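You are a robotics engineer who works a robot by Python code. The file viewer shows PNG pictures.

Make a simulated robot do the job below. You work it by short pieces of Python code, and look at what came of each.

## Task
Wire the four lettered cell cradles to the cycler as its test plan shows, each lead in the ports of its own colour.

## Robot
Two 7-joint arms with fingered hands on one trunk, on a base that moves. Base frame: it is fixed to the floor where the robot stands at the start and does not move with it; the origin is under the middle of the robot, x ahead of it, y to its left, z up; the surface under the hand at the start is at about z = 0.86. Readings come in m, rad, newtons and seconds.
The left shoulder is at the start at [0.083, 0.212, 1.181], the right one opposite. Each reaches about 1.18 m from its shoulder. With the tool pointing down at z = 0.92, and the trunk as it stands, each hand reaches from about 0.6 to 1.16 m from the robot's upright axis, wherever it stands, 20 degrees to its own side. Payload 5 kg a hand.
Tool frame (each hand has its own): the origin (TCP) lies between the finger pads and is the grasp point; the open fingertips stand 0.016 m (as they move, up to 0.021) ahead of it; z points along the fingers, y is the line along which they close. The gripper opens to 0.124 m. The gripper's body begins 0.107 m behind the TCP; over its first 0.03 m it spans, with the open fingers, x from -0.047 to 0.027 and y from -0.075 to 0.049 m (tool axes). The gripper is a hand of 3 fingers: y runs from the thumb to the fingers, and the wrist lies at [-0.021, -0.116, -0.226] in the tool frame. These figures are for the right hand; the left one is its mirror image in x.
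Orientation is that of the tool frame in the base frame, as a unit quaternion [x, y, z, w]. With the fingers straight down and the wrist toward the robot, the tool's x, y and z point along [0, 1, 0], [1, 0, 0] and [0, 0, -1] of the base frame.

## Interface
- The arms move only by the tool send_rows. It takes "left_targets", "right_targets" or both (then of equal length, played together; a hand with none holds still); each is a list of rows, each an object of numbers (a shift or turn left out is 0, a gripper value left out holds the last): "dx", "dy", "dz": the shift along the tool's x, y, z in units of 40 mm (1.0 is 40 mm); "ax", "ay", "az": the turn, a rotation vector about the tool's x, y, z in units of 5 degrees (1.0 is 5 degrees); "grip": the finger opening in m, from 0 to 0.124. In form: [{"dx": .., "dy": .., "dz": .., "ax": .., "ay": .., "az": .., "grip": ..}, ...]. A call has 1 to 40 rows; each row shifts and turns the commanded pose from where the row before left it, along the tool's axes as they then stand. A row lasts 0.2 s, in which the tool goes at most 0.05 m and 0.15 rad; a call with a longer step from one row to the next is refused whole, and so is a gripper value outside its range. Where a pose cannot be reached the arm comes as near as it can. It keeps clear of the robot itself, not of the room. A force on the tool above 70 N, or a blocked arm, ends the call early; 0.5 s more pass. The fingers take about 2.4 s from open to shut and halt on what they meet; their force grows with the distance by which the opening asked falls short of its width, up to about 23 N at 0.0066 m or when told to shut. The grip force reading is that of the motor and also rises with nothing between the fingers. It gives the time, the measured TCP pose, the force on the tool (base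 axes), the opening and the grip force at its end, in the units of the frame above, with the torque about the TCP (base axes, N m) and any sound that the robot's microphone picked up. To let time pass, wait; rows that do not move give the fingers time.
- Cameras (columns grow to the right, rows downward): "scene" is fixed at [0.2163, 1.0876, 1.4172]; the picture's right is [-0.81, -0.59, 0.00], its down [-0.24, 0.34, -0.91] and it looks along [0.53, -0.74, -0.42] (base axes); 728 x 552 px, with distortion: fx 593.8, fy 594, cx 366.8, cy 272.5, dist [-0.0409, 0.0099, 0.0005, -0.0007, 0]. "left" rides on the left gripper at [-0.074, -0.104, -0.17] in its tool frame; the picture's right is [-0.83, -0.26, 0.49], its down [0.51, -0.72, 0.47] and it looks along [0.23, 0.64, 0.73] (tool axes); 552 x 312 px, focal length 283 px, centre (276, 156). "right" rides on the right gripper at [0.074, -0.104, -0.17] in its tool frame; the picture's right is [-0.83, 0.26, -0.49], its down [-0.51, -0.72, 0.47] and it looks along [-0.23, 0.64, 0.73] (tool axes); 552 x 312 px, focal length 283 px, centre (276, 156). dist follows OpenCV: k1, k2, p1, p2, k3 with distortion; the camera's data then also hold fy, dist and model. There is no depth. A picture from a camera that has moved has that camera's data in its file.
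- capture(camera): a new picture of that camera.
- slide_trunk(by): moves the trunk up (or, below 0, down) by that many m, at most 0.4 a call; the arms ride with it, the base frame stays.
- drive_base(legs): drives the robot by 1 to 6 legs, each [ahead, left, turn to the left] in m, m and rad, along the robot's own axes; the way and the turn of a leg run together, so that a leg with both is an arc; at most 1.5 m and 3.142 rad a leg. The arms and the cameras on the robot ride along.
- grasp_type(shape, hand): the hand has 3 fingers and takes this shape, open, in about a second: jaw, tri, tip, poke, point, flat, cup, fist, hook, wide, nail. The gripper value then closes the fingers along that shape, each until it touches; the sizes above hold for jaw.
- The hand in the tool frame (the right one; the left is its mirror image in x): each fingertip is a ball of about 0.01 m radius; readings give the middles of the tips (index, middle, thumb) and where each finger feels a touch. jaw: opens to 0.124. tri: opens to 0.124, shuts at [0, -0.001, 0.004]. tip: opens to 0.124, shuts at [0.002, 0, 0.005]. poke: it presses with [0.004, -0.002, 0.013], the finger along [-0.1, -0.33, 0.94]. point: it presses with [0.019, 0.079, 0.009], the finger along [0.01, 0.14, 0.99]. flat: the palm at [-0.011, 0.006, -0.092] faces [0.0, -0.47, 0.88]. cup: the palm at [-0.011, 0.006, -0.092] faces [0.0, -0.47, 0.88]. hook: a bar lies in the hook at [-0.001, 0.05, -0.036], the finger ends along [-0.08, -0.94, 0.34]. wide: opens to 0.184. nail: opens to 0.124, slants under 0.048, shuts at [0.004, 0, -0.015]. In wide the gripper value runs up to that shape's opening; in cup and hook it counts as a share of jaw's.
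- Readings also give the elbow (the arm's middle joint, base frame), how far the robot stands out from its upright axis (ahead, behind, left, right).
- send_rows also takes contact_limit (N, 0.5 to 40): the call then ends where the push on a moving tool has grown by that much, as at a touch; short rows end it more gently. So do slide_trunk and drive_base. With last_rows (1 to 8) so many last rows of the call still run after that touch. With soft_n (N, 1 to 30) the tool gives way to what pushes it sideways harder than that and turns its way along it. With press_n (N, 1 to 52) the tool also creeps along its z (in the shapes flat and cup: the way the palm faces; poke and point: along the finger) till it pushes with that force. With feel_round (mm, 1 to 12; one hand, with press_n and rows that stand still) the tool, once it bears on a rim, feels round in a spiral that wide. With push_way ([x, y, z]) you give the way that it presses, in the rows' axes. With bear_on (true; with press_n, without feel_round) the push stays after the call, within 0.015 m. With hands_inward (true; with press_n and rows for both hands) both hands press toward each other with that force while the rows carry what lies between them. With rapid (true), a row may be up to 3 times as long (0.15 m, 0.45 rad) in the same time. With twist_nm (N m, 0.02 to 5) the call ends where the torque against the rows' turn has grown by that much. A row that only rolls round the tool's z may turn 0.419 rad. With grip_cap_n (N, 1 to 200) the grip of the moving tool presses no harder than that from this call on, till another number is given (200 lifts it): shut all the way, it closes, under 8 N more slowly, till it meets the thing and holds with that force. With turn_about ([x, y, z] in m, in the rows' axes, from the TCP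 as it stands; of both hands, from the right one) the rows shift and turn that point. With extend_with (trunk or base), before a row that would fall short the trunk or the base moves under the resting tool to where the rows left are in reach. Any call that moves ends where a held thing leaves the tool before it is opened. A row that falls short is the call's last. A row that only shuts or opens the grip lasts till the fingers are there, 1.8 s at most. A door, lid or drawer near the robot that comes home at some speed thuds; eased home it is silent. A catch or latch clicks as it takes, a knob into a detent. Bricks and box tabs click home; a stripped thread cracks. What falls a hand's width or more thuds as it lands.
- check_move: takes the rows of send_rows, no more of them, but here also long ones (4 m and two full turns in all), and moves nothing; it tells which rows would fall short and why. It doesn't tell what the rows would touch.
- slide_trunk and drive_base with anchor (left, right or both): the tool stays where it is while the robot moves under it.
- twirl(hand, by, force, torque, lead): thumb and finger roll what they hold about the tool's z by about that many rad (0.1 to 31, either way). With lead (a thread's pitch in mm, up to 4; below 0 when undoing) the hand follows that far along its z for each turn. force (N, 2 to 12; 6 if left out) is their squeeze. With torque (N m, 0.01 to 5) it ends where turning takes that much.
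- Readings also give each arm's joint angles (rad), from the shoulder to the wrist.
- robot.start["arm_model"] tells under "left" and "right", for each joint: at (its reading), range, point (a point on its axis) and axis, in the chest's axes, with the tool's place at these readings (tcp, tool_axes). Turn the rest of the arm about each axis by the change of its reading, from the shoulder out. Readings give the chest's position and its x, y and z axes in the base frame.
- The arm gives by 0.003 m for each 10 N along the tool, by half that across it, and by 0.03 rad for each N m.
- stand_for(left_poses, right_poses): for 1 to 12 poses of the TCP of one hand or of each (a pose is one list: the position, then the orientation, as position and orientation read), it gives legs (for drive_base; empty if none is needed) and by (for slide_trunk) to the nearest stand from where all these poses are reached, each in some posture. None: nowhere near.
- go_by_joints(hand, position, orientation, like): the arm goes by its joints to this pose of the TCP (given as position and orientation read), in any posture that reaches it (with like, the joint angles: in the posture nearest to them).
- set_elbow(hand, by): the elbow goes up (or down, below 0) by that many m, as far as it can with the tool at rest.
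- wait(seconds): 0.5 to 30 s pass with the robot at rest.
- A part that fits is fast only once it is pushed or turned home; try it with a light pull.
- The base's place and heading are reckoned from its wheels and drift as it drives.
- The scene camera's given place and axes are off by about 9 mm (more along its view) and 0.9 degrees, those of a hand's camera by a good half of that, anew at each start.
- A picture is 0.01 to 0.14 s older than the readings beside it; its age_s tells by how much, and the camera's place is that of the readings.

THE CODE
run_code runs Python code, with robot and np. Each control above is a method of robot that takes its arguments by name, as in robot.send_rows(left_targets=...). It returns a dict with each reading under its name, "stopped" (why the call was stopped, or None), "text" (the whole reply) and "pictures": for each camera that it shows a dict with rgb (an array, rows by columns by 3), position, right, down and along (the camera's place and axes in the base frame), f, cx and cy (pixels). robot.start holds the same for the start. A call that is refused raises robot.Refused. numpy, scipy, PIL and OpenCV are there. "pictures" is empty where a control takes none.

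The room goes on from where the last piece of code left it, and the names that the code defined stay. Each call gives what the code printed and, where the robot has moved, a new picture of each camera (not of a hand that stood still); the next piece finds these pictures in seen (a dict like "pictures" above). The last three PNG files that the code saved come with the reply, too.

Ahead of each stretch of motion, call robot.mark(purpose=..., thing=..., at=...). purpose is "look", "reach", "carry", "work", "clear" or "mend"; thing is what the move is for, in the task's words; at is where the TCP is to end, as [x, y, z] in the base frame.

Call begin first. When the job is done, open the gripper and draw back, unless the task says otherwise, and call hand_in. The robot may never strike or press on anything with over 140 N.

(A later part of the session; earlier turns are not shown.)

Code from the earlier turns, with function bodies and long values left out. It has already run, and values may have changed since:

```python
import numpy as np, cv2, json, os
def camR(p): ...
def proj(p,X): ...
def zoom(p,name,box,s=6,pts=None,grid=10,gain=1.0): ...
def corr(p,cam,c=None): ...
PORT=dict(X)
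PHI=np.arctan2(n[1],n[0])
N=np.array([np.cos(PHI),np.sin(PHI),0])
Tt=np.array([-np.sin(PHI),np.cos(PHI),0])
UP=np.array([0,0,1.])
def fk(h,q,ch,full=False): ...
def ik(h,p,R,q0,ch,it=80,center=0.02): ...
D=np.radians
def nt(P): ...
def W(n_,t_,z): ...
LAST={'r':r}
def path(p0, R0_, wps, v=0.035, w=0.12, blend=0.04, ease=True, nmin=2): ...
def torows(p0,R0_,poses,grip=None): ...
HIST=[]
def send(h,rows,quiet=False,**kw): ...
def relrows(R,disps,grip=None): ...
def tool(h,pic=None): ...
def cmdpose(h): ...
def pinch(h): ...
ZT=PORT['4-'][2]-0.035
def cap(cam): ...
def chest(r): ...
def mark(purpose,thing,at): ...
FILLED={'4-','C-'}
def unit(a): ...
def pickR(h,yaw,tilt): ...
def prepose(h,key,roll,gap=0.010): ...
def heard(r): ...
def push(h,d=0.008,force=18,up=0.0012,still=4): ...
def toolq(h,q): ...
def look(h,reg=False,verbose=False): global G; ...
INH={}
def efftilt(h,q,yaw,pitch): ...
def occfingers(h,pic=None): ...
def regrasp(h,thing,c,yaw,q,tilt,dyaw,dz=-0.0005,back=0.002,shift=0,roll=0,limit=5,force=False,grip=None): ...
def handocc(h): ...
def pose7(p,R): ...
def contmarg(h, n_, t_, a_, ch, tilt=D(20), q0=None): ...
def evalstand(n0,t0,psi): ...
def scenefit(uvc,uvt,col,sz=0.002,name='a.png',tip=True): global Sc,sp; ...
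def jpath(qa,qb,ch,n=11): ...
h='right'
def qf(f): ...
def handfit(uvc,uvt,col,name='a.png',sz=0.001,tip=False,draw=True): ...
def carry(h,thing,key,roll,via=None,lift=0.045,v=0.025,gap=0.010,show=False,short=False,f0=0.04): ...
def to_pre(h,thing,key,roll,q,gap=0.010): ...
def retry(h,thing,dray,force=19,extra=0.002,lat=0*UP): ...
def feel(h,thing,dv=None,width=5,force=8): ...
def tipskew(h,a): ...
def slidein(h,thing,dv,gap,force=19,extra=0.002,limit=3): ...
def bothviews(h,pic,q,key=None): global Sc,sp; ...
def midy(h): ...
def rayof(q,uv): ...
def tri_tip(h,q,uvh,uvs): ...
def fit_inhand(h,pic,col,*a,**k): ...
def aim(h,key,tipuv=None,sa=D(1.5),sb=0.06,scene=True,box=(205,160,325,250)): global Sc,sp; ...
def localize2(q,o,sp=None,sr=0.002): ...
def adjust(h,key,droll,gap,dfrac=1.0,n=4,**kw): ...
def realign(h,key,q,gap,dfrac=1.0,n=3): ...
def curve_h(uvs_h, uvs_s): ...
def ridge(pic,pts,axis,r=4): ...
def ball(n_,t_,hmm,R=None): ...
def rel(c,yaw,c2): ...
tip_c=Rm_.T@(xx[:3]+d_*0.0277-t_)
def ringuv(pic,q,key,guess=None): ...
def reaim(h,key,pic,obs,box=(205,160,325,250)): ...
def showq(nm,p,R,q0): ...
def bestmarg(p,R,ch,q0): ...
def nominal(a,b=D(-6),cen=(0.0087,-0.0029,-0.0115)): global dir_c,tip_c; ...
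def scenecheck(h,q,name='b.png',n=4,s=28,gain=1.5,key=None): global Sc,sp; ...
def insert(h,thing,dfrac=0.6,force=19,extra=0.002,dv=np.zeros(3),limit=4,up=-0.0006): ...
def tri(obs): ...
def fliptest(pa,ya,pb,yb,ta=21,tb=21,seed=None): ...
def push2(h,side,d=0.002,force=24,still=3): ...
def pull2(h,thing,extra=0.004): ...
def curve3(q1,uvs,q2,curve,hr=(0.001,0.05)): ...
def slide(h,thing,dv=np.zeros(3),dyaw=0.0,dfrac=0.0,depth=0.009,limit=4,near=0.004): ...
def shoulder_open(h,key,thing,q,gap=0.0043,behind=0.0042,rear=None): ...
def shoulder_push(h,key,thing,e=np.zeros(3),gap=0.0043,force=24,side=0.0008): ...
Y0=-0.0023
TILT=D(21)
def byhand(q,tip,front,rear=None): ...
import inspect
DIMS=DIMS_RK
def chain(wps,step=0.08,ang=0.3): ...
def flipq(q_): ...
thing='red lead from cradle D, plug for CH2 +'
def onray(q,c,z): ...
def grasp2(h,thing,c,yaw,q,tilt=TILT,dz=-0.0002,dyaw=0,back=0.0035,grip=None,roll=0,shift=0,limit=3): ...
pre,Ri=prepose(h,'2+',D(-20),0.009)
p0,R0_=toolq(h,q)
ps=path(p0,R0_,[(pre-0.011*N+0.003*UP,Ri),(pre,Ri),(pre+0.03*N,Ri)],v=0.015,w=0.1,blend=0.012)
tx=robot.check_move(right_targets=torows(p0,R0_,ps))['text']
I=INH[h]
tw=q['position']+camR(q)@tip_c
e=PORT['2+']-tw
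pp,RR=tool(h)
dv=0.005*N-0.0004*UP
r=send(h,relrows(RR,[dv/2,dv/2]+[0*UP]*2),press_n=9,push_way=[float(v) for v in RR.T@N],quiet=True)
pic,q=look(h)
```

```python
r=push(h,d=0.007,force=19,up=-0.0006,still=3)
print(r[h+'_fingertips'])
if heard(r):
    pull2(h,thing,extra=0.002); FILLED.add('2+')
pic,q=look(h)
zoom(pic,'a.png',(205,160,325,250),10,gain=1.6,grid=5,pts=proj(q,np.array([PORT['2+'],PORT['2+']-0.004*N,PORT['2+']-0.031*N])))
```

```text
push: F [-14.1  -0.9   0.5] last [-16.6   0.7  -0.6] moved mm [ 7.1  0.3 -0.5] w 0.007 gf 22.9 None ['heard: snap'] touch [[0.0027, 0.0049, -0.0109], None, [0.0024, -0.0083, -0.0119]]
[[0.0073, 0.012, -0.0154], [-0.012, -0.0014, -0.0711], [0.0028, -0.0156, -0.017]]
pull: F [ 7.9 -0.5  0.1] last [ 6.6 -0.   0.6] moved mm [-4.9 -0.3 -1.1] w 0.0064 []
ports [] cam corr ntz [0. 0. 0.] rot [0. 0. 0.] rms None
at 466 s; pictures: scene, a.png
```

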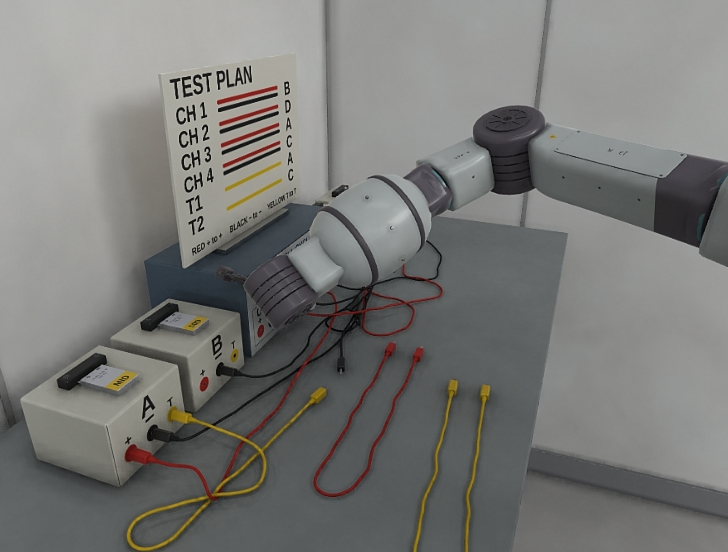

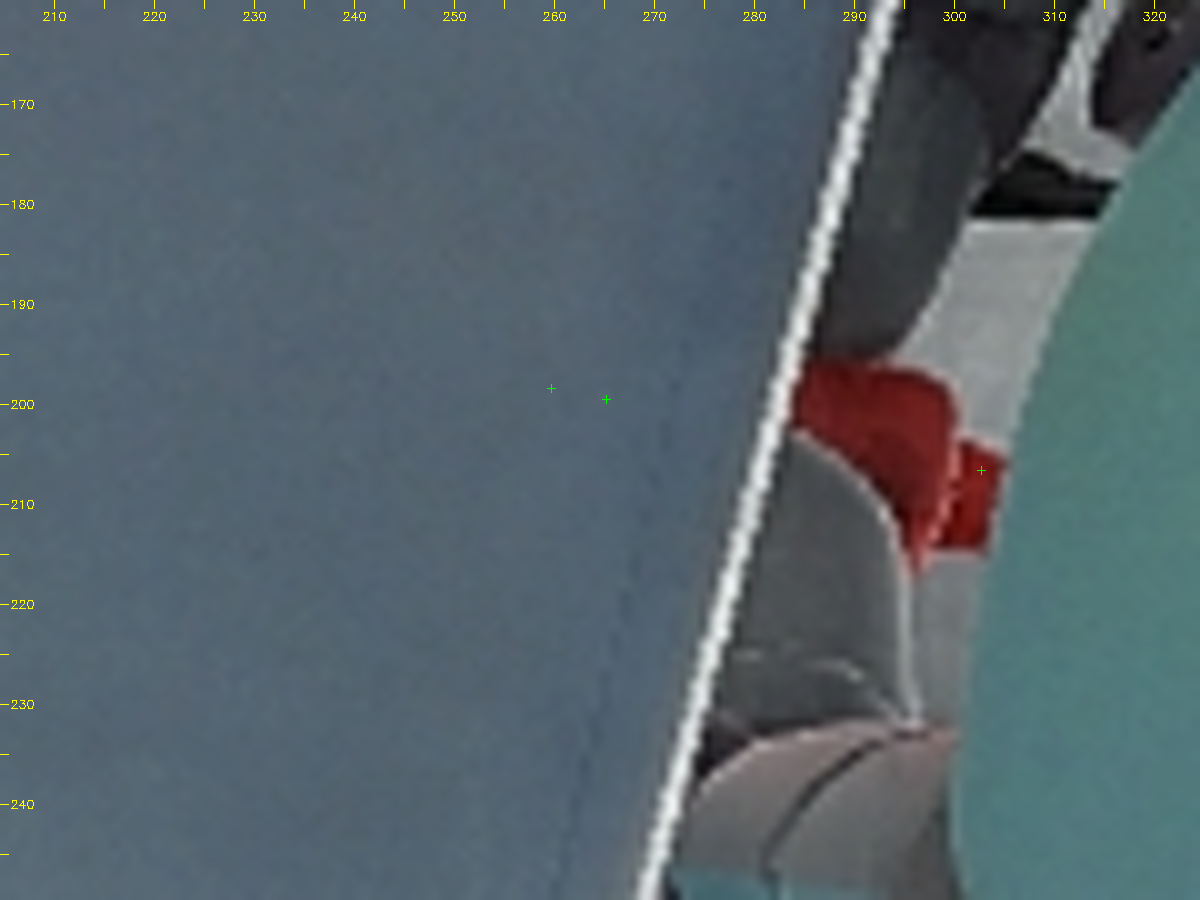

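```python
sp=cap('scene'); Sc=corr(sp,'scene')
k2=scenefit((341,364.8),(340.5,374.2),'k',name='b.png'); c,yaw=k2[0].copy(),k2[1]
ch=chest(LAST['r']); qn=np.array(LAST['r'][h+'_joint angles']); p0,R0_=cmdpose(h)
Rg=pickR(h,yaw,TILT); tgt=c-Rg@pinch(h); hov=tgt-0.025*unit(yaw)+0.035*UP
print('hover',nt(hov).round(3))
for pa,ya,pb,yb in [(W(0.80,0.15,1.0),70,W(0.83,0.19,0.95),111),(W(0.80,0.15,1.0),90,W(0.83,0.19,0.97),111),(W(0.78,0.12,1.0),50,W(0.83,0.19,0.95),111)]:
    print('--',nt(pa).round(2),ya); fliptest(pa,ya,pb,yb)
```

```text
plug ntz [0.8285 0.2254 0.8672] h mm 6.0 yaw/pitch/roll [111.4  -0.8   2.2] tip h 5.6 cost 4.9
hover [0.84  0.202 0.889]
-- [0.8  0.15 1.  ] 70
[ 2.56  1.25 -1.99  2.25  1.03 -1.08  1.67] [ 2.11  1.2  -1.6   1.99 -1.61  0.81 -2.55] 0.0 0.0
0.0 tcp [0.8  0.15 1.  ] cam [0.71 0.2  1.19] wrist [0.65 0.11 1.2 ] elbow [ 0.34 -0.2   1.24]
0.2 tcp [0.88 0.14 1.06] cam [0.68 0.19 1.13] wrist [0.67 0.11 1.2 ] elbow [ 0.35 -0.2   1.23]
0.3 tcp [0.92 0.16 1.13] cam [0.72 0.12 1.09] wrist [0.68 0.1  1.19] elbow [ 0.36 -0.2   1.22]
0.5 tcp [0.92 0.21 1.19] cam [0.79 0.06 1.13] wrist [0.7  0.09 1.18] elbow [ 0.37 -0.2   1.21]
0.7 tcp [0.88 0.28 1.18] cam [0.82 0.08 1.22] wrist [0.71 0.08 1.17] elbow [ 0.37 -0.2   1.19]
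0.8 tcp [0.83 0.29 1.07] cam [0.78 0.15 1.23] wrist [0.73 0.07 1.16] elbow [ 0.38 -0.2   1.18]
1.0 tcp [0.83 0.19 0.95] cam [0.73 0.17 1.14] wrist [0.74 0.06 1.15] elbow [ 0.38 -0.2   1.17]
-- [0.8  0.15 1.  ] 90
[ 2.61  1.29 -2.06  2.16  1.3  -0.84  1.15] [ 2.19  1.2  -1.65  1.99 -1.57  0.81 -2.55] 0.0 0.0
0.0 tcp [0.8  0.15 1.  ] cam [0.7  0.17 1.19] wrist [0.67 0.06 1.2 ] elbow [ 0.33 -0.21  1.24]
0.2 tcp [0.88 0.12 1.05] cam [0.68 0.14 1.12] wrist [0.68 0.06 1.2 ] elbow [ 0.34 -0.21  1.23]
0.3 tcp [0.93 0.14 1.13] cam [0.73 0.07 1.09] wrist [0.7  0.07 1.2 ] elbow [ 0.35 -0.2   1.22]
0.5 tcp [0.93 0.2  1.2 ] cam [0.8  0.03 1.15] wrist [0.71 0.07 1.19] elbow [ 0.36 -0.2   1.22]
0.7 tcp [0.87 0.27 1.18] cam [0.82 0.07 1.23] wrist [0.72 0.07 1.19] elbow [ 0.37 -0.2   1.21]
0.8 tcp [0.83 0.28 1.08] cam [0.78 0.15 1.24] wrist [0.73 0.06 1.18] elbow [ 0.37 -0.2   1.2 ]
1.0 tcp [0.83 0.19 0.97] cam [0.73 0.17 1.16] wrist [0.74 0.06 1.17] elbow [ 0.38 -0.2   1.18]
-- [0.78 0.12 1.  ] 50
[ 2.53  1.25 -1.95  2.32  0.94 -1.36  2.01] [ 2.05  1.2  -1.52  1.99 -1.62  0.83 -2.55] 0.0 0.0
0.0 tcp [0.78 0.12 1.  ] cam [0.72 0.2  1.19] wrist [0.63 0.14 1.2 ] elbow [ 0.35 -0.2   1.23]
0.2 tcp [0.86 0.13 1.06] cam [0.69 0.22 1.14] wrist [0.65 0.13 1.2 ] elbow [ 0.35 -0.2   1.22]
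0.3 tcp [0.92 0.15 1.14] cam [0.71 0.15 1.09] wrist [0.67 0.12 1.19] elbow [ 0.36 -0.2   1.21]
0.5 tcp [0.92 0.21 1.21] cam [0.78 0.07 1.13] wrist [0.69 0.11 1.18] elbow [ 0.37 -0.2   1.2 ]
0.7 tcp [0.88 0.28 1.2 ] cam [0.81 0.08 1.22] wrist [0.71 0.09 1.18] elbow [ 0.37 -0.2   1.19]
0.8 tcp [0.84 0.29 1.08] cam [0.78 0.15 1.23] wrist [0.73 0.08 1.16] elbow [ 0.38 -0.2   1.17]
1.0 tcp [0.83 0.19 0.95] cam [0.73 0.17 1.14] wrist [0.74 0.06 1.15] elbow [ 0.38 -0.2   1.16]
at 466 s; pictures: scene, b.png
```

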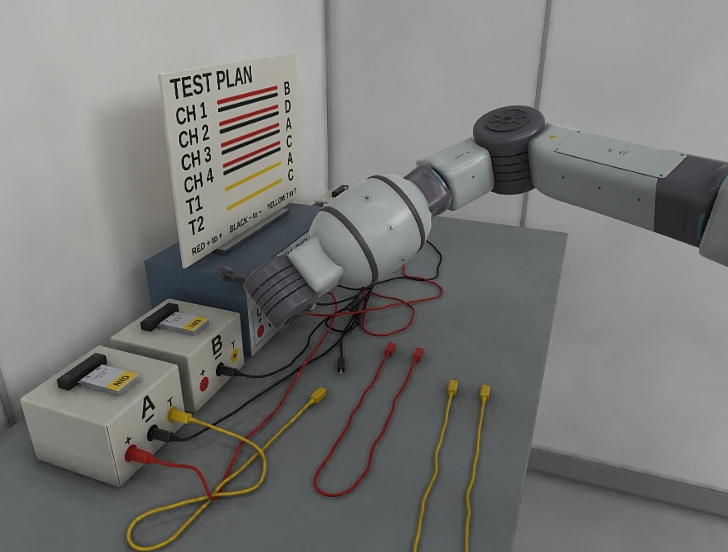

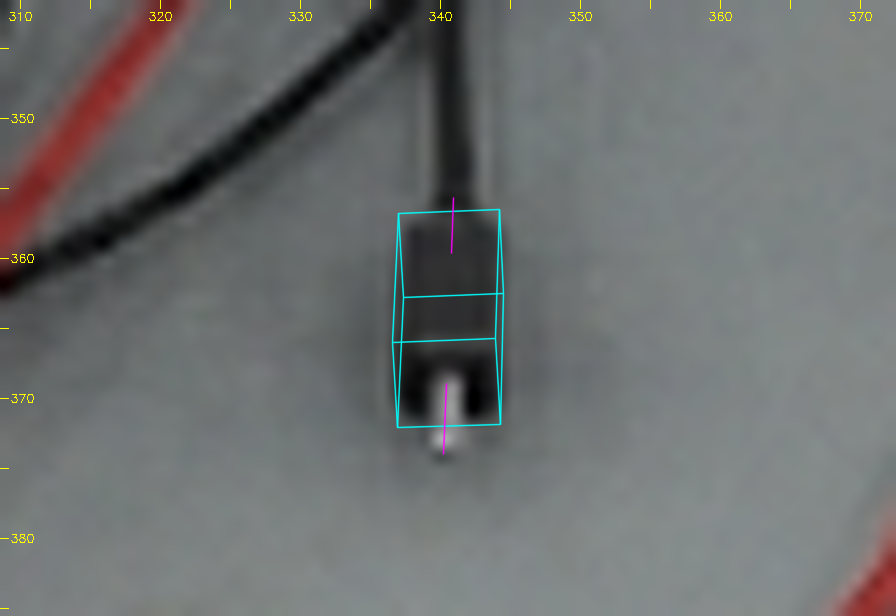

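```python
def flip2(pa,ya,pb,yb,da,db,verbose=True):
    Ra=pickR(h,PHI+D(ya),TILT); Rb=pickR(h,PHI+D(yb),TILT)
    b=p0-0.045*R0_[:,2]-0.005*N
    def run(Ra):
        q_=qn.copy()
        for p_,R_ in path(p0,R0_,[(b,R0_),(pa,Ra)],v=0.03,w=0.12): q_,e_,a_=ik(h,p_,R_,q_,ch,it=6,center=0)
        return q_,e_
    q_,_=run(Ra); s=q_.copy(); s[5]+=da; Ra=fk(h,s,ch)[1]; q_,e_=run(Ra)
    qb=flipq(q_)
    for p_,R_ in path(pa,Ra,[(pb,Rb)],v=0.03,w=0.12): qb,e2,a2=ik(h,p_,R_,qb,ch,it=8,center=0.0)
    s=qb.copy(); s[5]-=db; Rb2=fk(h,s,ch)[1]
    for p_,R_ in path(pb,Rb,[(pb,Rb2)],v=0.03,w=0.12): qb,e2,a2=ik(h,p_,R_,qb,ch,it=8,center=0.0)
    P=np.array([fk(h,q_+(qb-q_)*f,ch)[0] for f in np.linspace(0,1,21)]); d=pb-pa
    dev=np.linalg.norm(P-pa-np.clip((P-pa)@d/(d@d),0,1)[:,None]*d,axis=1).max()
    print(q_.round(2),qb.round(2),round(e_,3),round(e2,3),'dev',dev.round(3),'z axes',nt(Ra[:,2]).round(2),nt(Rb2[:,2]).round(2))
    if verbose: jpath(q_,qb,ch,n=7)
    return Ra,Rb2,q_,qb
A1=flip2(W(0.84,0.15,0.99),80,W(0.83,0.21,0.96),111,0.35,0.25)
A2=flip2(W(0.84,0.15,1.0),70,W(0.83,0.22,0.98),111,0.45,0.3)
```

```text
[ 2.62  1.32 -2.21  2.09  1.21 -0.42  1.24] [ 2.57  1.2  -2.22  2.05 -1.52  0.31 -2.57] 0.0 0.0 dev 0.138 z axes [ 0.2   0.57 -0.8 ] [ 0.07  0.5  -0.86]
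0.0 tcp [0.84 0.15 0.99] cam [0.71 0.13 1.15] wrist [0.68 0.02 1.14] elbow [ 0.31 -0.21  1.23]
0.2 tcp [0.88 0.12 1.  ] cam [0.68 0.11 1.07] wrist [0.69 0.03 1.14] elbow [ 0.32 -0.21  1.23]
0.3 tcp [0.92 0.11 1.04] cam [0.71 0.04 1.03] wrist [0.69 0.03 1.13] elbow [ 0.33 -0.21  1.23]
0.5 tcp [0.92 0.14 1.09] cam [ 0.78 -0.01  1.08] wrist [0.7  0.04 1.13] elbow [ 0.34 -0.21  1.23]
0.7 tcp [0.89 0.21 1.1 ] cam [0.8  0.03 1.17] wrist [0.7  0.04 1.13] elbow [ 0.35 -0.2   1.24]
0.8 tcp [0.84 0.24 1.04] cam [0.76 0.12 1.19] wrist [0.71 0.05 1.12] elbow [ 0.36 -0.2   1.24]
1.0 tcp [0.83 0.21 0.96] cam [0.7  0.16 1.12] wrist [0.71 0.05 1.12] elbow [ 0.36 -0.2   1.24]
[ 2.57  1.34 -2.14  2.1   1.17 -0.44  1.38] [ 2.53  1.22 -2.15  2.06 -1.51  0.31 -2.58] 0.0 0.0 dev 0.142 z axes [ 0.23  0.62 -0.75] [ 0.1   0.53 -0.84]
0.0 tcp [0.84 0.15 1.  ] cam [0.71 0.12 1.16] wrist [0.67 0.02 1.14] elbow [ 0.31 -0.22  1.22]
0.2 tcp [0.87 0.12 1.01] cam [0.67 0.12 1.08] wrist [0.68 0.03 1.14] elbow [ 0.32 -0.21  1.22]
0.3 tcp [0.91 0.11 1.05] cam [0.71 0.05 1.03] wrist [0.69 0.03 1.14] elbow [ 0.32 -0.21  1.22]
0.5 tcp [0.92 0.14 1.11] cam [ 0.77 -0.01  1.08] wrist [0.69 0.04 1.14] elbow [ 0.33 -0.21  1.22]
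0.7 tcp [0.89 0.21 1.12] cam [0.8  0.02 1.17] wrist [0.7  0.04 1.13] elbow [ 0.34 -0.21  1.23]
0.8 tcp [0.84 0.25 1.06] cam [0.75 0.12 1.2 ] wrist [0.7  0.05 1.13] elbow [ 0.35 -0.2   1.23]
1.0 tcp [0.83 0.22 0.98] cam [0.69 0.16 1.13] wrist [0.71 0.05 1.13] elbow [ 0.36 -0.2   1.23]
at 466 s; pictures: none, as the robot has not moved
```

```python
pa=W(0.815,0.15,0.99); pb=W(0.815,0.205,0.96)
Ra,Rb,qa,qb=flip2(pa,80,pb,111,0.35,0.25,verbose=False)
thing='black lead from cradle B, plug for CH1 -'
a=p0+0.002*N; b=a-0.045*R0_[:,2]-0.005*N
ps=[(a,R0_)]*2+path(a,R0_,[(b,R0_),(pa,Ra)],v=0.03,w=0.135,blend=0.03)
rows=torows(p0,R0_,ps,[0.02]+[None]*(len(ps)-1))
tx=robot.check_move(right_targets=rows)['text']; print(len(rows),tx)
assert tx.startswith('every')
mark('reach',thing,tgt)
r=send(h,rows)
qa=np.array(r[h+'_joint angles']); ch=chest(r); pA,RA=tool(h)
qb=flipq(qa)
for p_,R_ in path(pA,RA,[(pb,Rb)],v=0.03,w=0.12): qb,e2,a2=ik(h,p_,R_,qb,ch,it=8,center=0.0)
P=np.array([nt(fk(h,qa+(qb-qa)*f,ch)[0]) for f in np.linspace(0,1,21)]); d=P[-1]-P[0]
dev=np.linalg.norm(P-P[0]-np.clip((P-P[0])@d/(d@d),0,1)[:,None]*d,axis=1).max()
print(qa.round(2),qb.round(2),'dev',dev,'max n',P[:,0].max(),'min z',P[:,2].min())
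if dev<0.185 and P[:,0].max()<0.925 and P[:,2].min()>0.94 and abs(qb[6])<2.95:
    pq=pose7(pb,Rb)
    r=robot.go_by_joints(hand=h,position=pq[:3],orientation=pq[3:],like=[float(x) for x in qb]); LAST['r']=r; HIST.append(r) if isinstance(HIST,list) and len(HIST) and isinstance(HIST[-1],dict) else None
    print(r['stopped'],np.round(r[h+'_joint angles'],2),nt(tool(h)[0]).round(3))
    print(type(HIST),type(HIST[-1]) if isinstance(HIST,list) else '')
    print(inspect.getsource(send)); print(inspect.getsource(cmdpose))
```

```text
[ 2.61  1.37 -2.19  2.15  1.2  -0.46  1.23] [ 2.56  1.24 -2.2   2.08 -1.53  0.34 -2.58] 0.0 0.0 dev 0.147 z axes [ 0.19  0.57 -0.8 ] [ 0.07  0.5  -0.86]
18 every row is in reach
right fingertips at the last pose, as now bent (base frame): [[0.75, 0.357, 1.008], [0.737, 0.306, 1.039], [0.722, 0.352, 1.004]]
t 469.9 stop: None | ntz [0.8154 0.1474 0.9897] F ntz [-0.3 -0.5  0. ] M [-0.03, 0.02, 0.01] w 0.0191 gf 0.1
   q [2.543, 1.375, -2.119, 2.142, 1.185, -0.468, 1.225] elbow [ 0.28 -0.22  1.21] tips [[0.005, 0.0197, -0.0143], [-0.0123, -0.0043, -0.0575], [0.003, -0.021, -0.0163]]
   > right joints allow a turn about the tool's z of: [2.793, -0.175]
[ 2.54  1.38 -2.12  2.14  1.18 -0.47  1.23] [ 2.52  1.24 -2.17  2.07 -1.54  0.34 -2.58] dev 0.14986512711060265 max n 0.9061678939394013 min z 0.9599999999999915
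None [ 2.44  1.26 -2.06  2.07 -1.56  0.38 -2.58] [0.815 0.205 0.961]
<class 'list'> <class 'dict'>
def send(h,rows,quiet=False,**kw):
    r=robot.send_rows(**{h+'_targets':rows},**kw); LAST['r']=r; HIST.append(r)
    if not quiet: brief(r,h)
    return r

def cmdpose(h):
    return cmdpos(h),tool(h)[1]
at 475 s; pictures: scene, right
```

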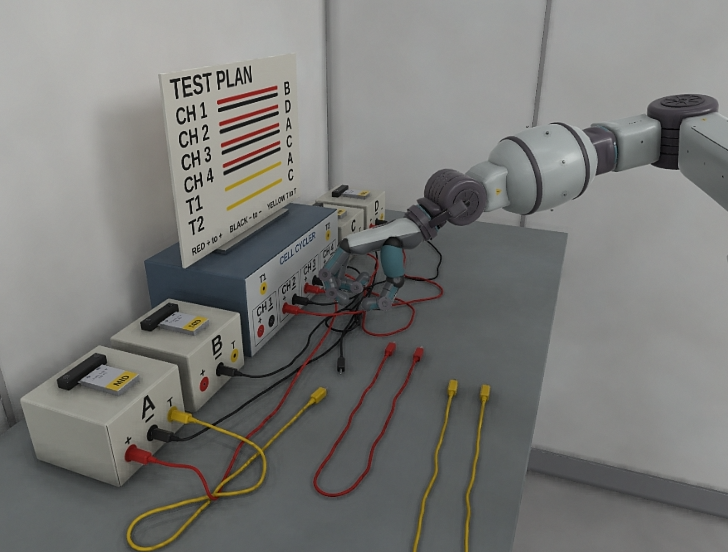

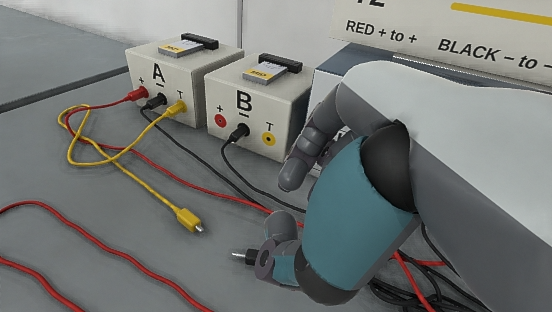

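```python
p0,R0_=cmdpose(h); print(nt(p0).round(4),nt(tool(h)[0]).round(4))
p0,R0_=tool(h)
ps=path(p0,R0_,[(hov,Rg)],v=0.025,w=0.1); rows=torows(p0,R0_,ps)
tx=robot.check_move(right_targets=rows)['text']; print(tx); assert tx.startswith('every')
r=send(h,rows)
pic,q=look(h)
uv=proj(q,np.array([c,c+0.0275*unit(yaw)])); print(uv.round(1))
out=handfit(uv[0],uv[1],'k')
```

```text
[0.8153 0.2054 0.96  ] [0.8146 0.2051 0.9606]
every row is in reach
right fingertips at the last pose, as now bent (base frame): [[0.768, 0.425, 0.904], [0.762, 0.386, 0.938], [0.733, 0.402, 0.905]]
t 477.0 stop: None | ntz [0.8392 0.2036 0.8885] F ntz [ 0.3 -0.1  0.4] M [-0.03, 0.0, 0.01] w 0.0191 gf 0.0
   q [2.384, 1.094, -2.107, 1.943, -1.606, 0.525, -2.513] elbow [ 0.41 -0.18  1.23] tips [[0.005, 0.0197, -0.0143], [-0.0123, -0.0043, -0.0575], [0.003, -0.021, -0.0163]]
   > right joints allow a turn about the tool's z of: [5.934, 0.0]
ports ['B+', 'BT', 'T1'] cam corr ntz [ 2.2  0.7 -0.1] rot [ 0.5  0.1 -0.3] rms 0.09
[[244.5 219.8]
 [210.3 212.6]]
plug ntz [0.827  0.2252 0.8699] h mm 8.6 yaw/pitch/roll [110.2  -1.7   1.8] tip h 7.8 cost 22.5
at 477 s; pictures: scene, right, a.png
```

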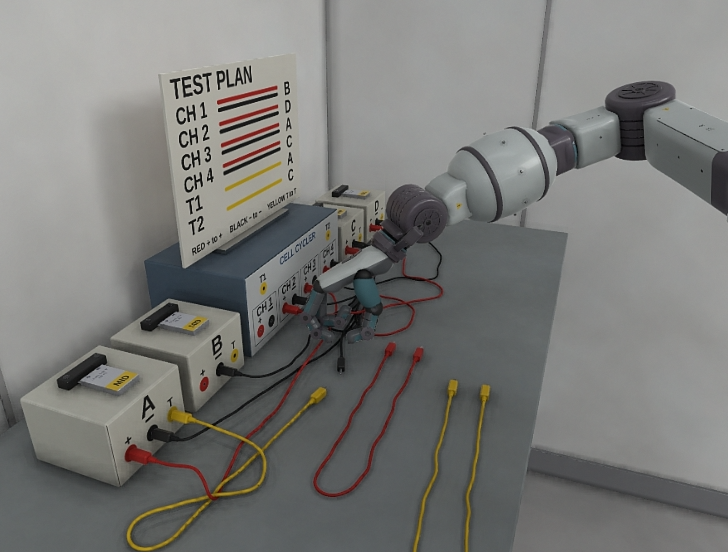

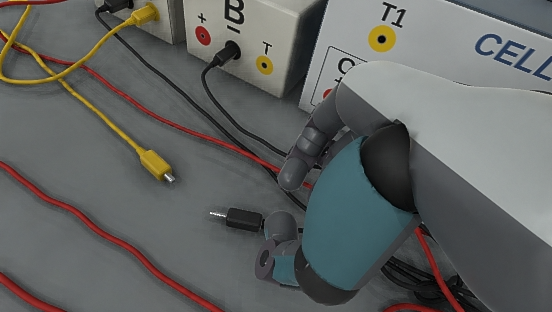

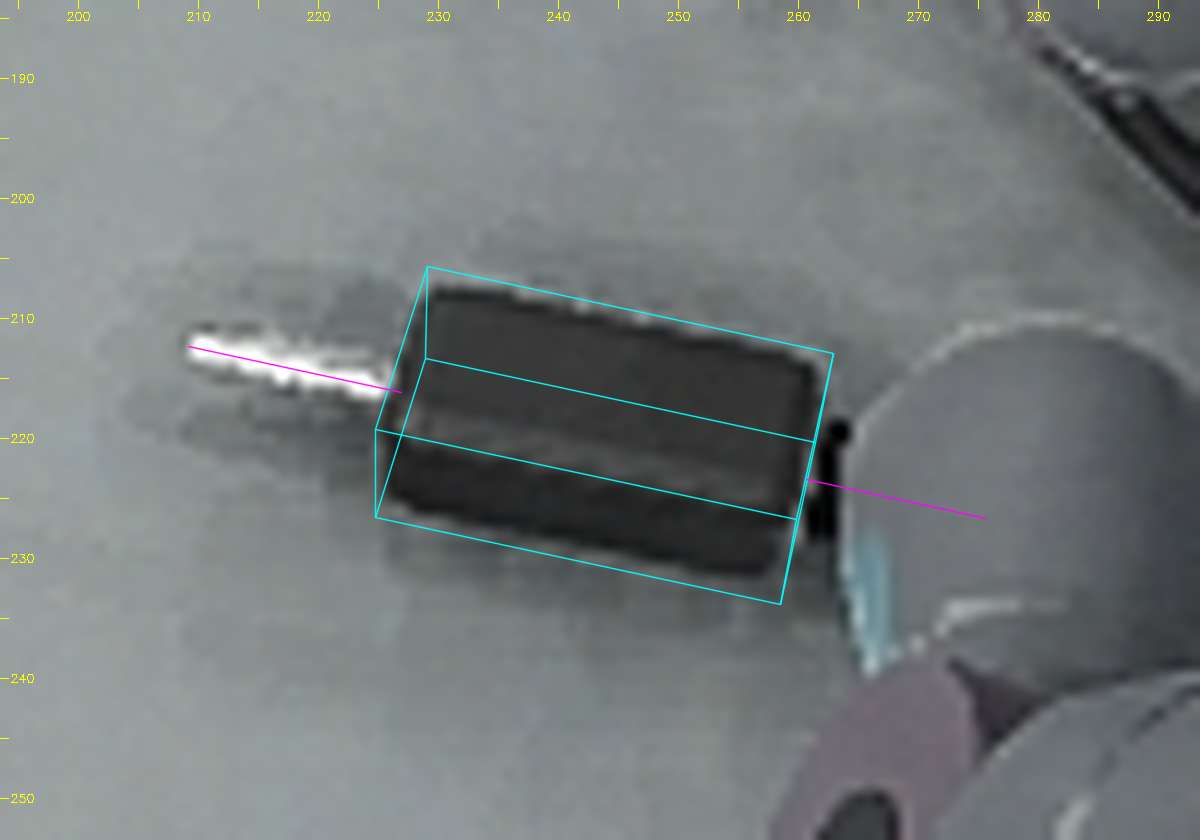

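```python
c,yaw=byhand(q,(209.3,212.2),(226.3,216.0),(260.5,223.0))
c=onray(q,c,ZT+0.0066)+0.0002*UP
ok=grasp2(h,thing,c,yaw,q)
pic,q=look(h)
zoom(pic,'a.png',(205,160,325,250),10,gain=1.6,grid=5)
```

```text
centre [0.828  0.2264 0.8673] heading 111.3 pin mm 13.7
descent: None err mm [ 1.1 -0.4  0.1] F [-0.1 -0.4  0.8] touch [None, None, [-0.0022, -0.0114, -0.005]] elbow [ 0.42 -0.18  1.22]
eased up
closed: w 0.0073 gf 14.9 F [ 0.1 -0.2 -0.2] touch [[0.0028, 0.0063, -0.0126], None, [0.0032, -0.0074, -0.0131]] tips [[0.0055, 0.0129, -0.0147], [-0.0129, -0.0038, -0.0672], [0.003, -0.0158, -0.0167]]
ports ['BT'] cam corr ntz [1.4 0.8 0.1] rot [ 0.3 -0.5  0.1] rms 0.03
at 481 s; pictures: scene, right, a.png
```

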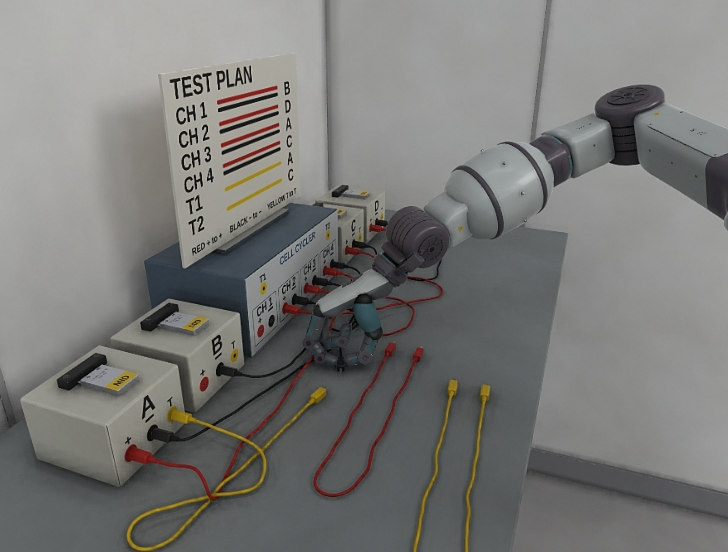

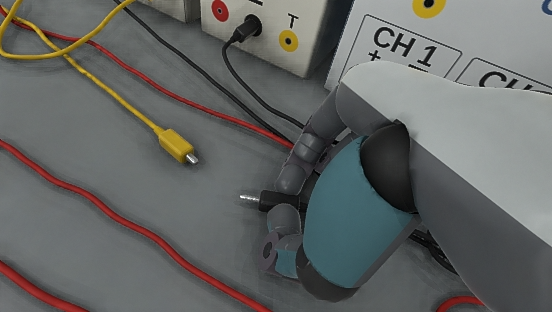

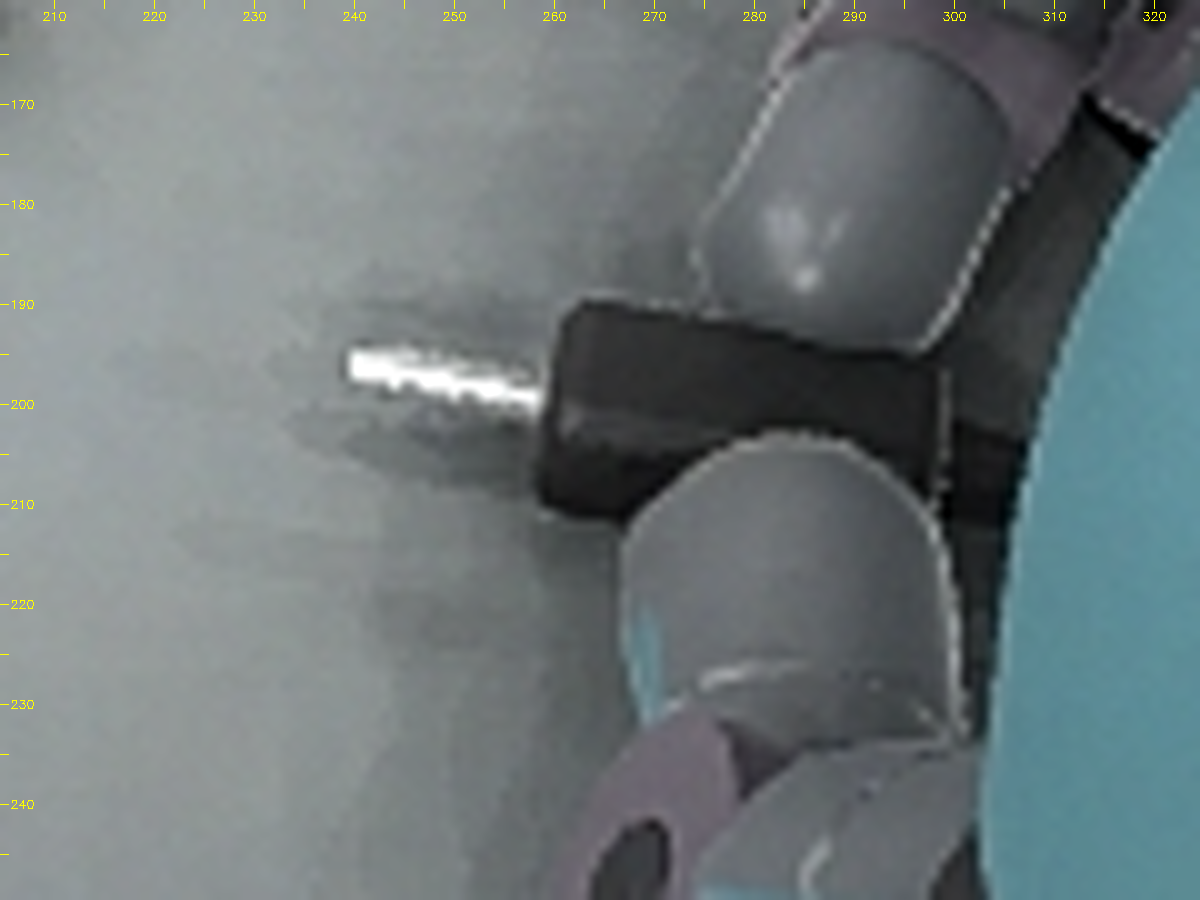

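```python
a0=efftilt(h,q,yaw,0.0); print(np.degrees(a0))
fit_inhand(h,pic,'k',a0,sa=D(1.5),b0=tipskew(h,a0),sb=0.06,tipuv=np.array([239.2,195.9]),start=np.array([0.008,Y0,-0.012,a0/50,D(-8)/50,0]))
nominal(a0,b=D(-8))
r=carry(h,thing,'1-',D(-10),via=[(W(0.85,0.205,0.915),0.55)],short=True,lift=0.04,f0=0.1)
pic,q=look(h)
zoom(pic,'a.png',(205,160,325,250),12,gain=1.6,grid=5)
print('finger skew',np.degrees(tipskew(h,a0)).round(1))
```

```text
20.651891798557138
in hand: centre [  7.7  -2.3 -10.3] tip [33.3 -6.4 -0.5] tilt/skew/roll [21.  -8.5  3.2] tip px [239.3 195.9] cost 9.4
t 484.9 stop: None | ntz [0.8971 0.1771 0.9084] F ntz [-0.3 -0.1  0.4] M [0.01, 0.0, 0.0] w 0.0058 gf 23.1
   q [2.309, 0.579, -2.033, 1.831, -2.063, 1.888, -0.195] elbow [ 0.59 -0.02  1.25] tips [[0.0061, 0.0128, -0.0144], [-0.0122, -0.0033, -0.0716], [0.003, -0.0158, -0.0167]]
   > right_touch: [[0.0033, 0.0055, -0.0118], -, [0.0047, -0.0081, -0.0125]]
   > right joints allow a turn about the tool's z of: [3.665, -2.443]
ports ['T1', 'T2', '1+', '1-'] cam corr ntz [-1.4  0.2 -0.3] rot [-0.7 -0.1  0.5] rms 0.11
finger skew -7.4
at 485 s; pictures: scene, right, a.png
```

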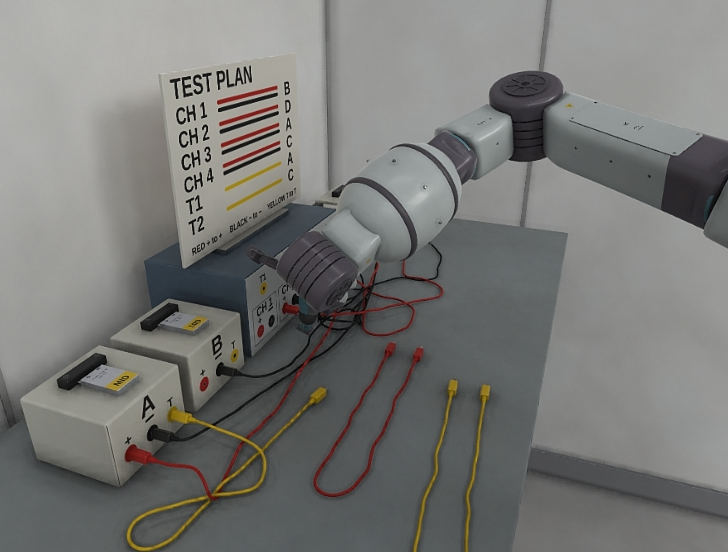

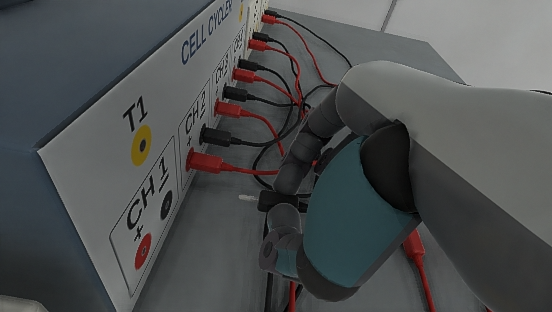

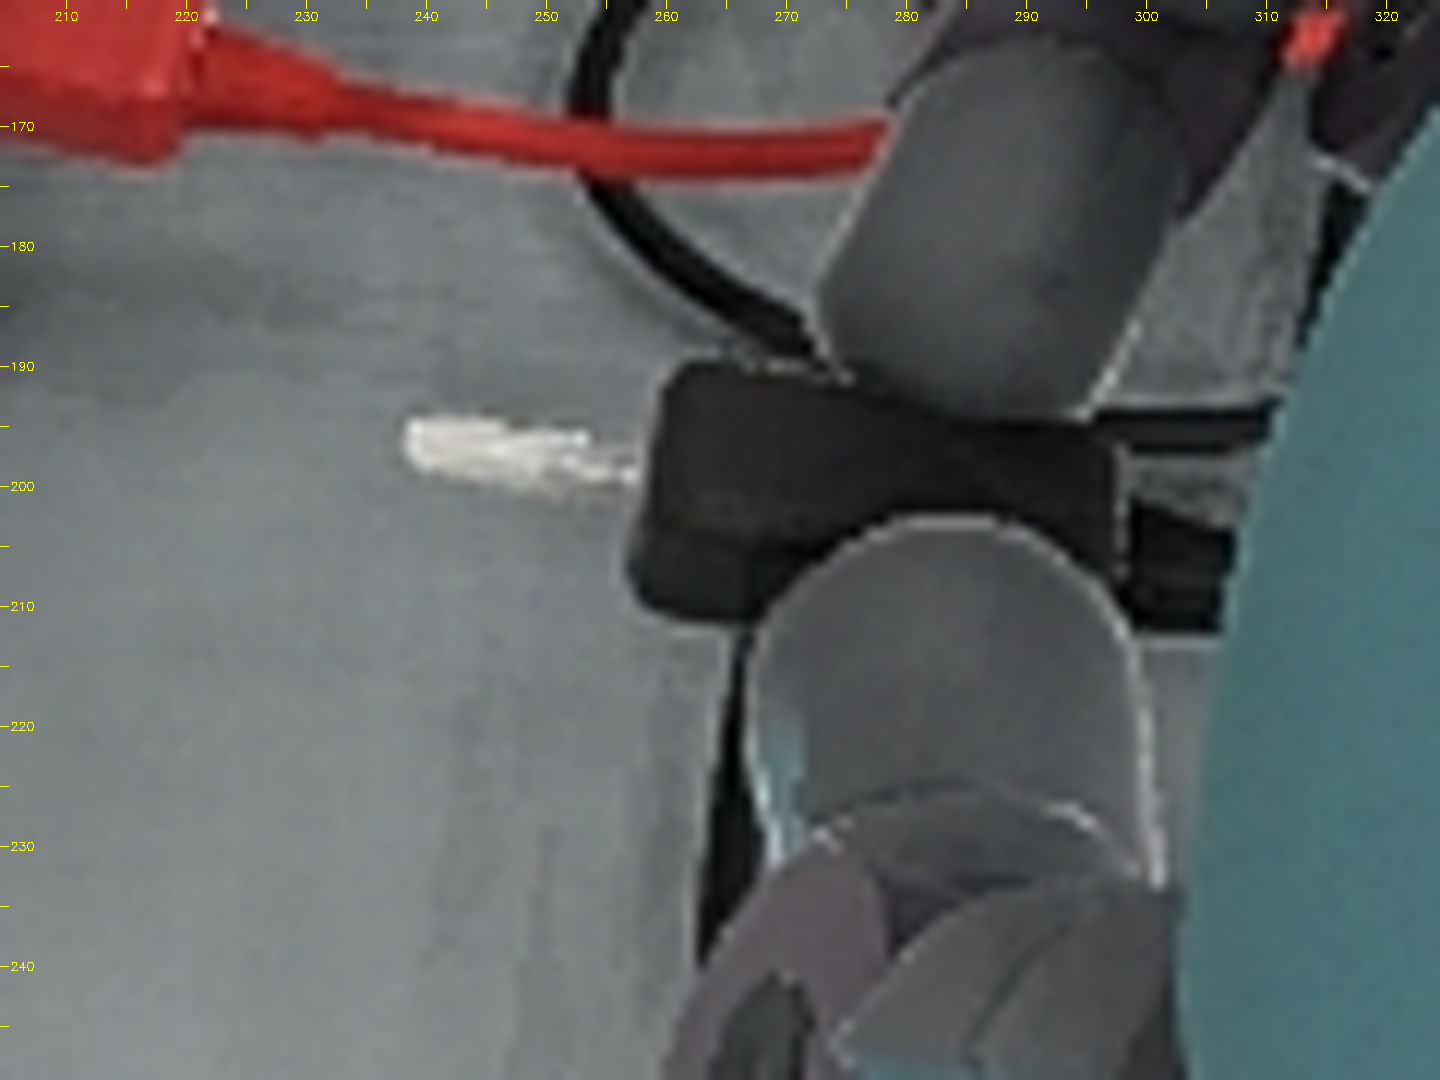

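```python
tip=np.array([238.1,196.3])
fit_inhand(h,pic,'k',a0,sa=D(1.5),b0=D(-8.5),sb=0.04,tipuv=tip,start=INH[h]['x'])
r=to_pre(h,thing,'1-',D(-10),q,gap=0.009)
pic,q,e=aim(h,'1-',tipuv=tip,scene=False)
```

```text
in hand: centre [  8.3  -2.4 -10.6] tip [33.8 -7.1 -0.7] tilt/skew/roll [21.2 -9.9 -0.9] tip px [238.4 196.3] cost 11.7
t 486.5 stop: None | ntz [0.9394 0.1784 0.8838] F ntz [ 0.6  0.  -0.4] M [-0.01, 0.01, -0.01] w 0.0058 gf 22.9
   q [2.306, 0.492, -2.091, 1.676, -2.033, 1.817, -0.204] elbow [0.62 0.01 1.24] tips [[0.0061, 0.0128, -0.0144], [-0.0122, -0.0033, -0.0716], [0.003, -0.0158, -0.0167]]
   > right_touch: [[0.0045, 0.0062, -0.0122], -, [0.0051, -0.0084, -0.012]]
   > right joints allow a turn about the tool's z of: [3.665, -2.443]
ports ['T1', '1+', '1-'] cam corr ntz [-1.1 -0.1 -0.3] rot [0.5 0.2 0. ] rms 0.34
in hand: centre [  8.4  -2.4 -10.7] tip [33.8 -7.2 -0.7] tilt/skew/roll [ 21.4 -10.   -1.3] tip px [238.5 196.4] cost 5.8
port-tip mm [ 9.6 -0.3 -1.6] dir [ 1.    -0.003 -0.008] finger skew -7.4
at 486 s; pictures: scene, right, a.png
```

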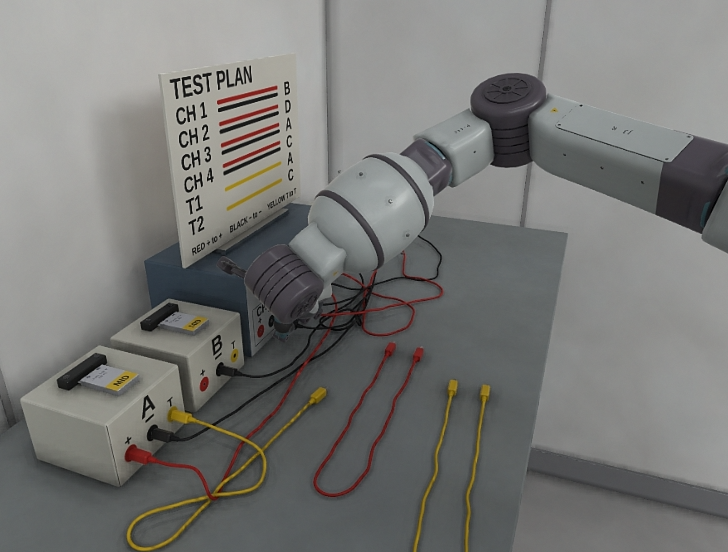

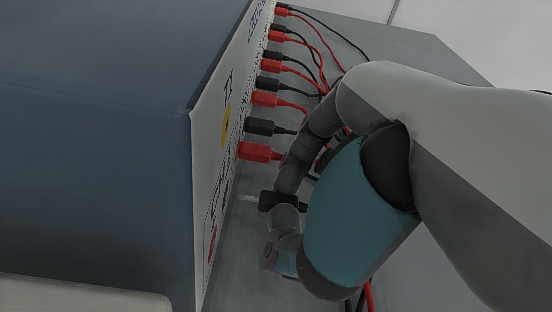

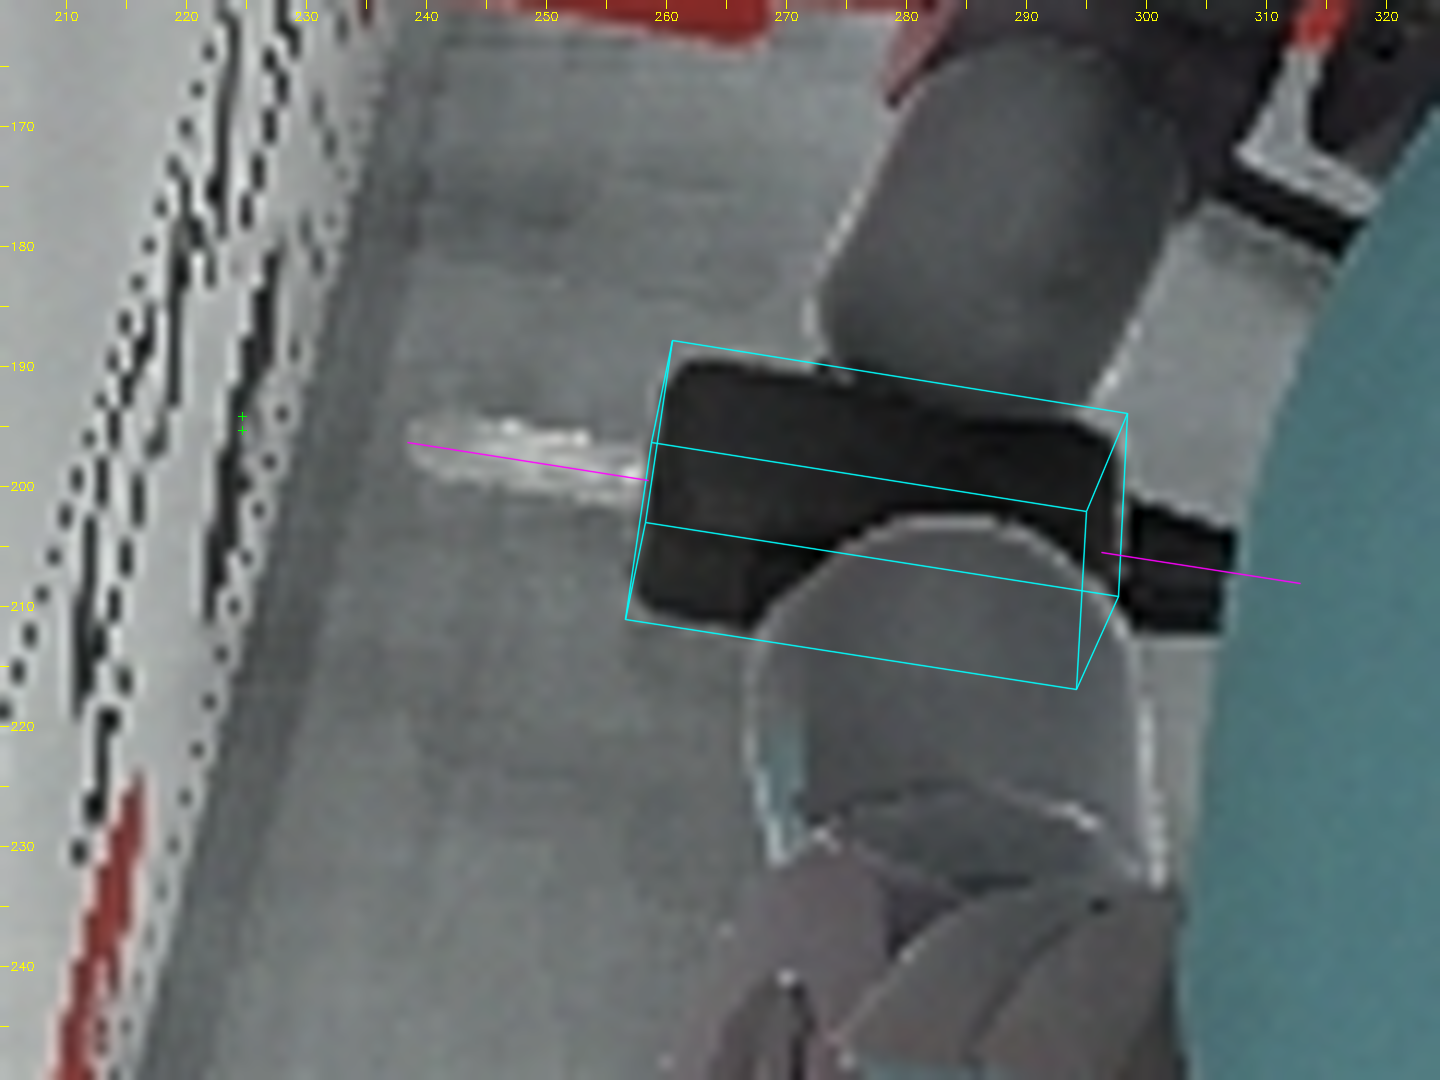

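```python
def seat(key,dv,d_full=None,force=19,dfrac=0.0,need=3.2):
    L=DIMS[3]
    dep=slide(h,thing,dv=dv,dfrac=dfrac,depth=0.009 if L>0.012 else 0.007,limit=3.5)
    pic,q=look(h)
    zoom(pic,'b.png',(205,160,325,250),9,gain=1.6,grid=5,pts=proj(q,PORT[key][None]))
    if dep<need: print('not in',dep); return False
    r=push(h,d=max(L-0.0007-dep/1000,0.002)+0.002,force=force,up=-0.0006,still=3)
    if not heard(r): return False
    pull2(h,thing,extra=0.001); FILLED.add(key); return True
ok=seat('1-',0.0005*Tt+0.0004*UP); print(ok)
pic,q=look(h)
zoom(pic,'a.png',(205,160,325,250),9,gain=1.6,grid=5,pts=proj(q,np.array([PORT['1-'],PORT['1-']-0.027*N])))
```

```text
slide in: stopped tip past port mm: reading [ 4.6 -1.3 -2.3] cmd [ 3.1  0.  -0.3] F [-0.4 -0.8 -0.3] [] [[0.0046, 0.0061, -0.0117], None, [0.0058, -0.007, -0.0131]]
ports [] cam corr ntz [0. 0. 0.] rot [0. 0. 0.] rms None
push: F [-11.6  -1.4   1.5] last [-14.7  -1.1   1.4] moved mm [12.7  1.7  0.8] w 0.0059 gf 23.1 None ['heard: snap'] touch [[0.004, 0.0062, -0.0112], None, [0.004, -0.007, -0.0121]]
pull: F [ 7.8 -0.5  1.3] last [ 7.1 -0.7  1.4] moved mm [-4.3  0.3 -1.5] w 0.0053 []
True
ports [] cam corr ntz [0. 0. 0.] rot [0. 0. 0.] rms None
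at 491 s; pictures: scene, right, b.png, a.png
```

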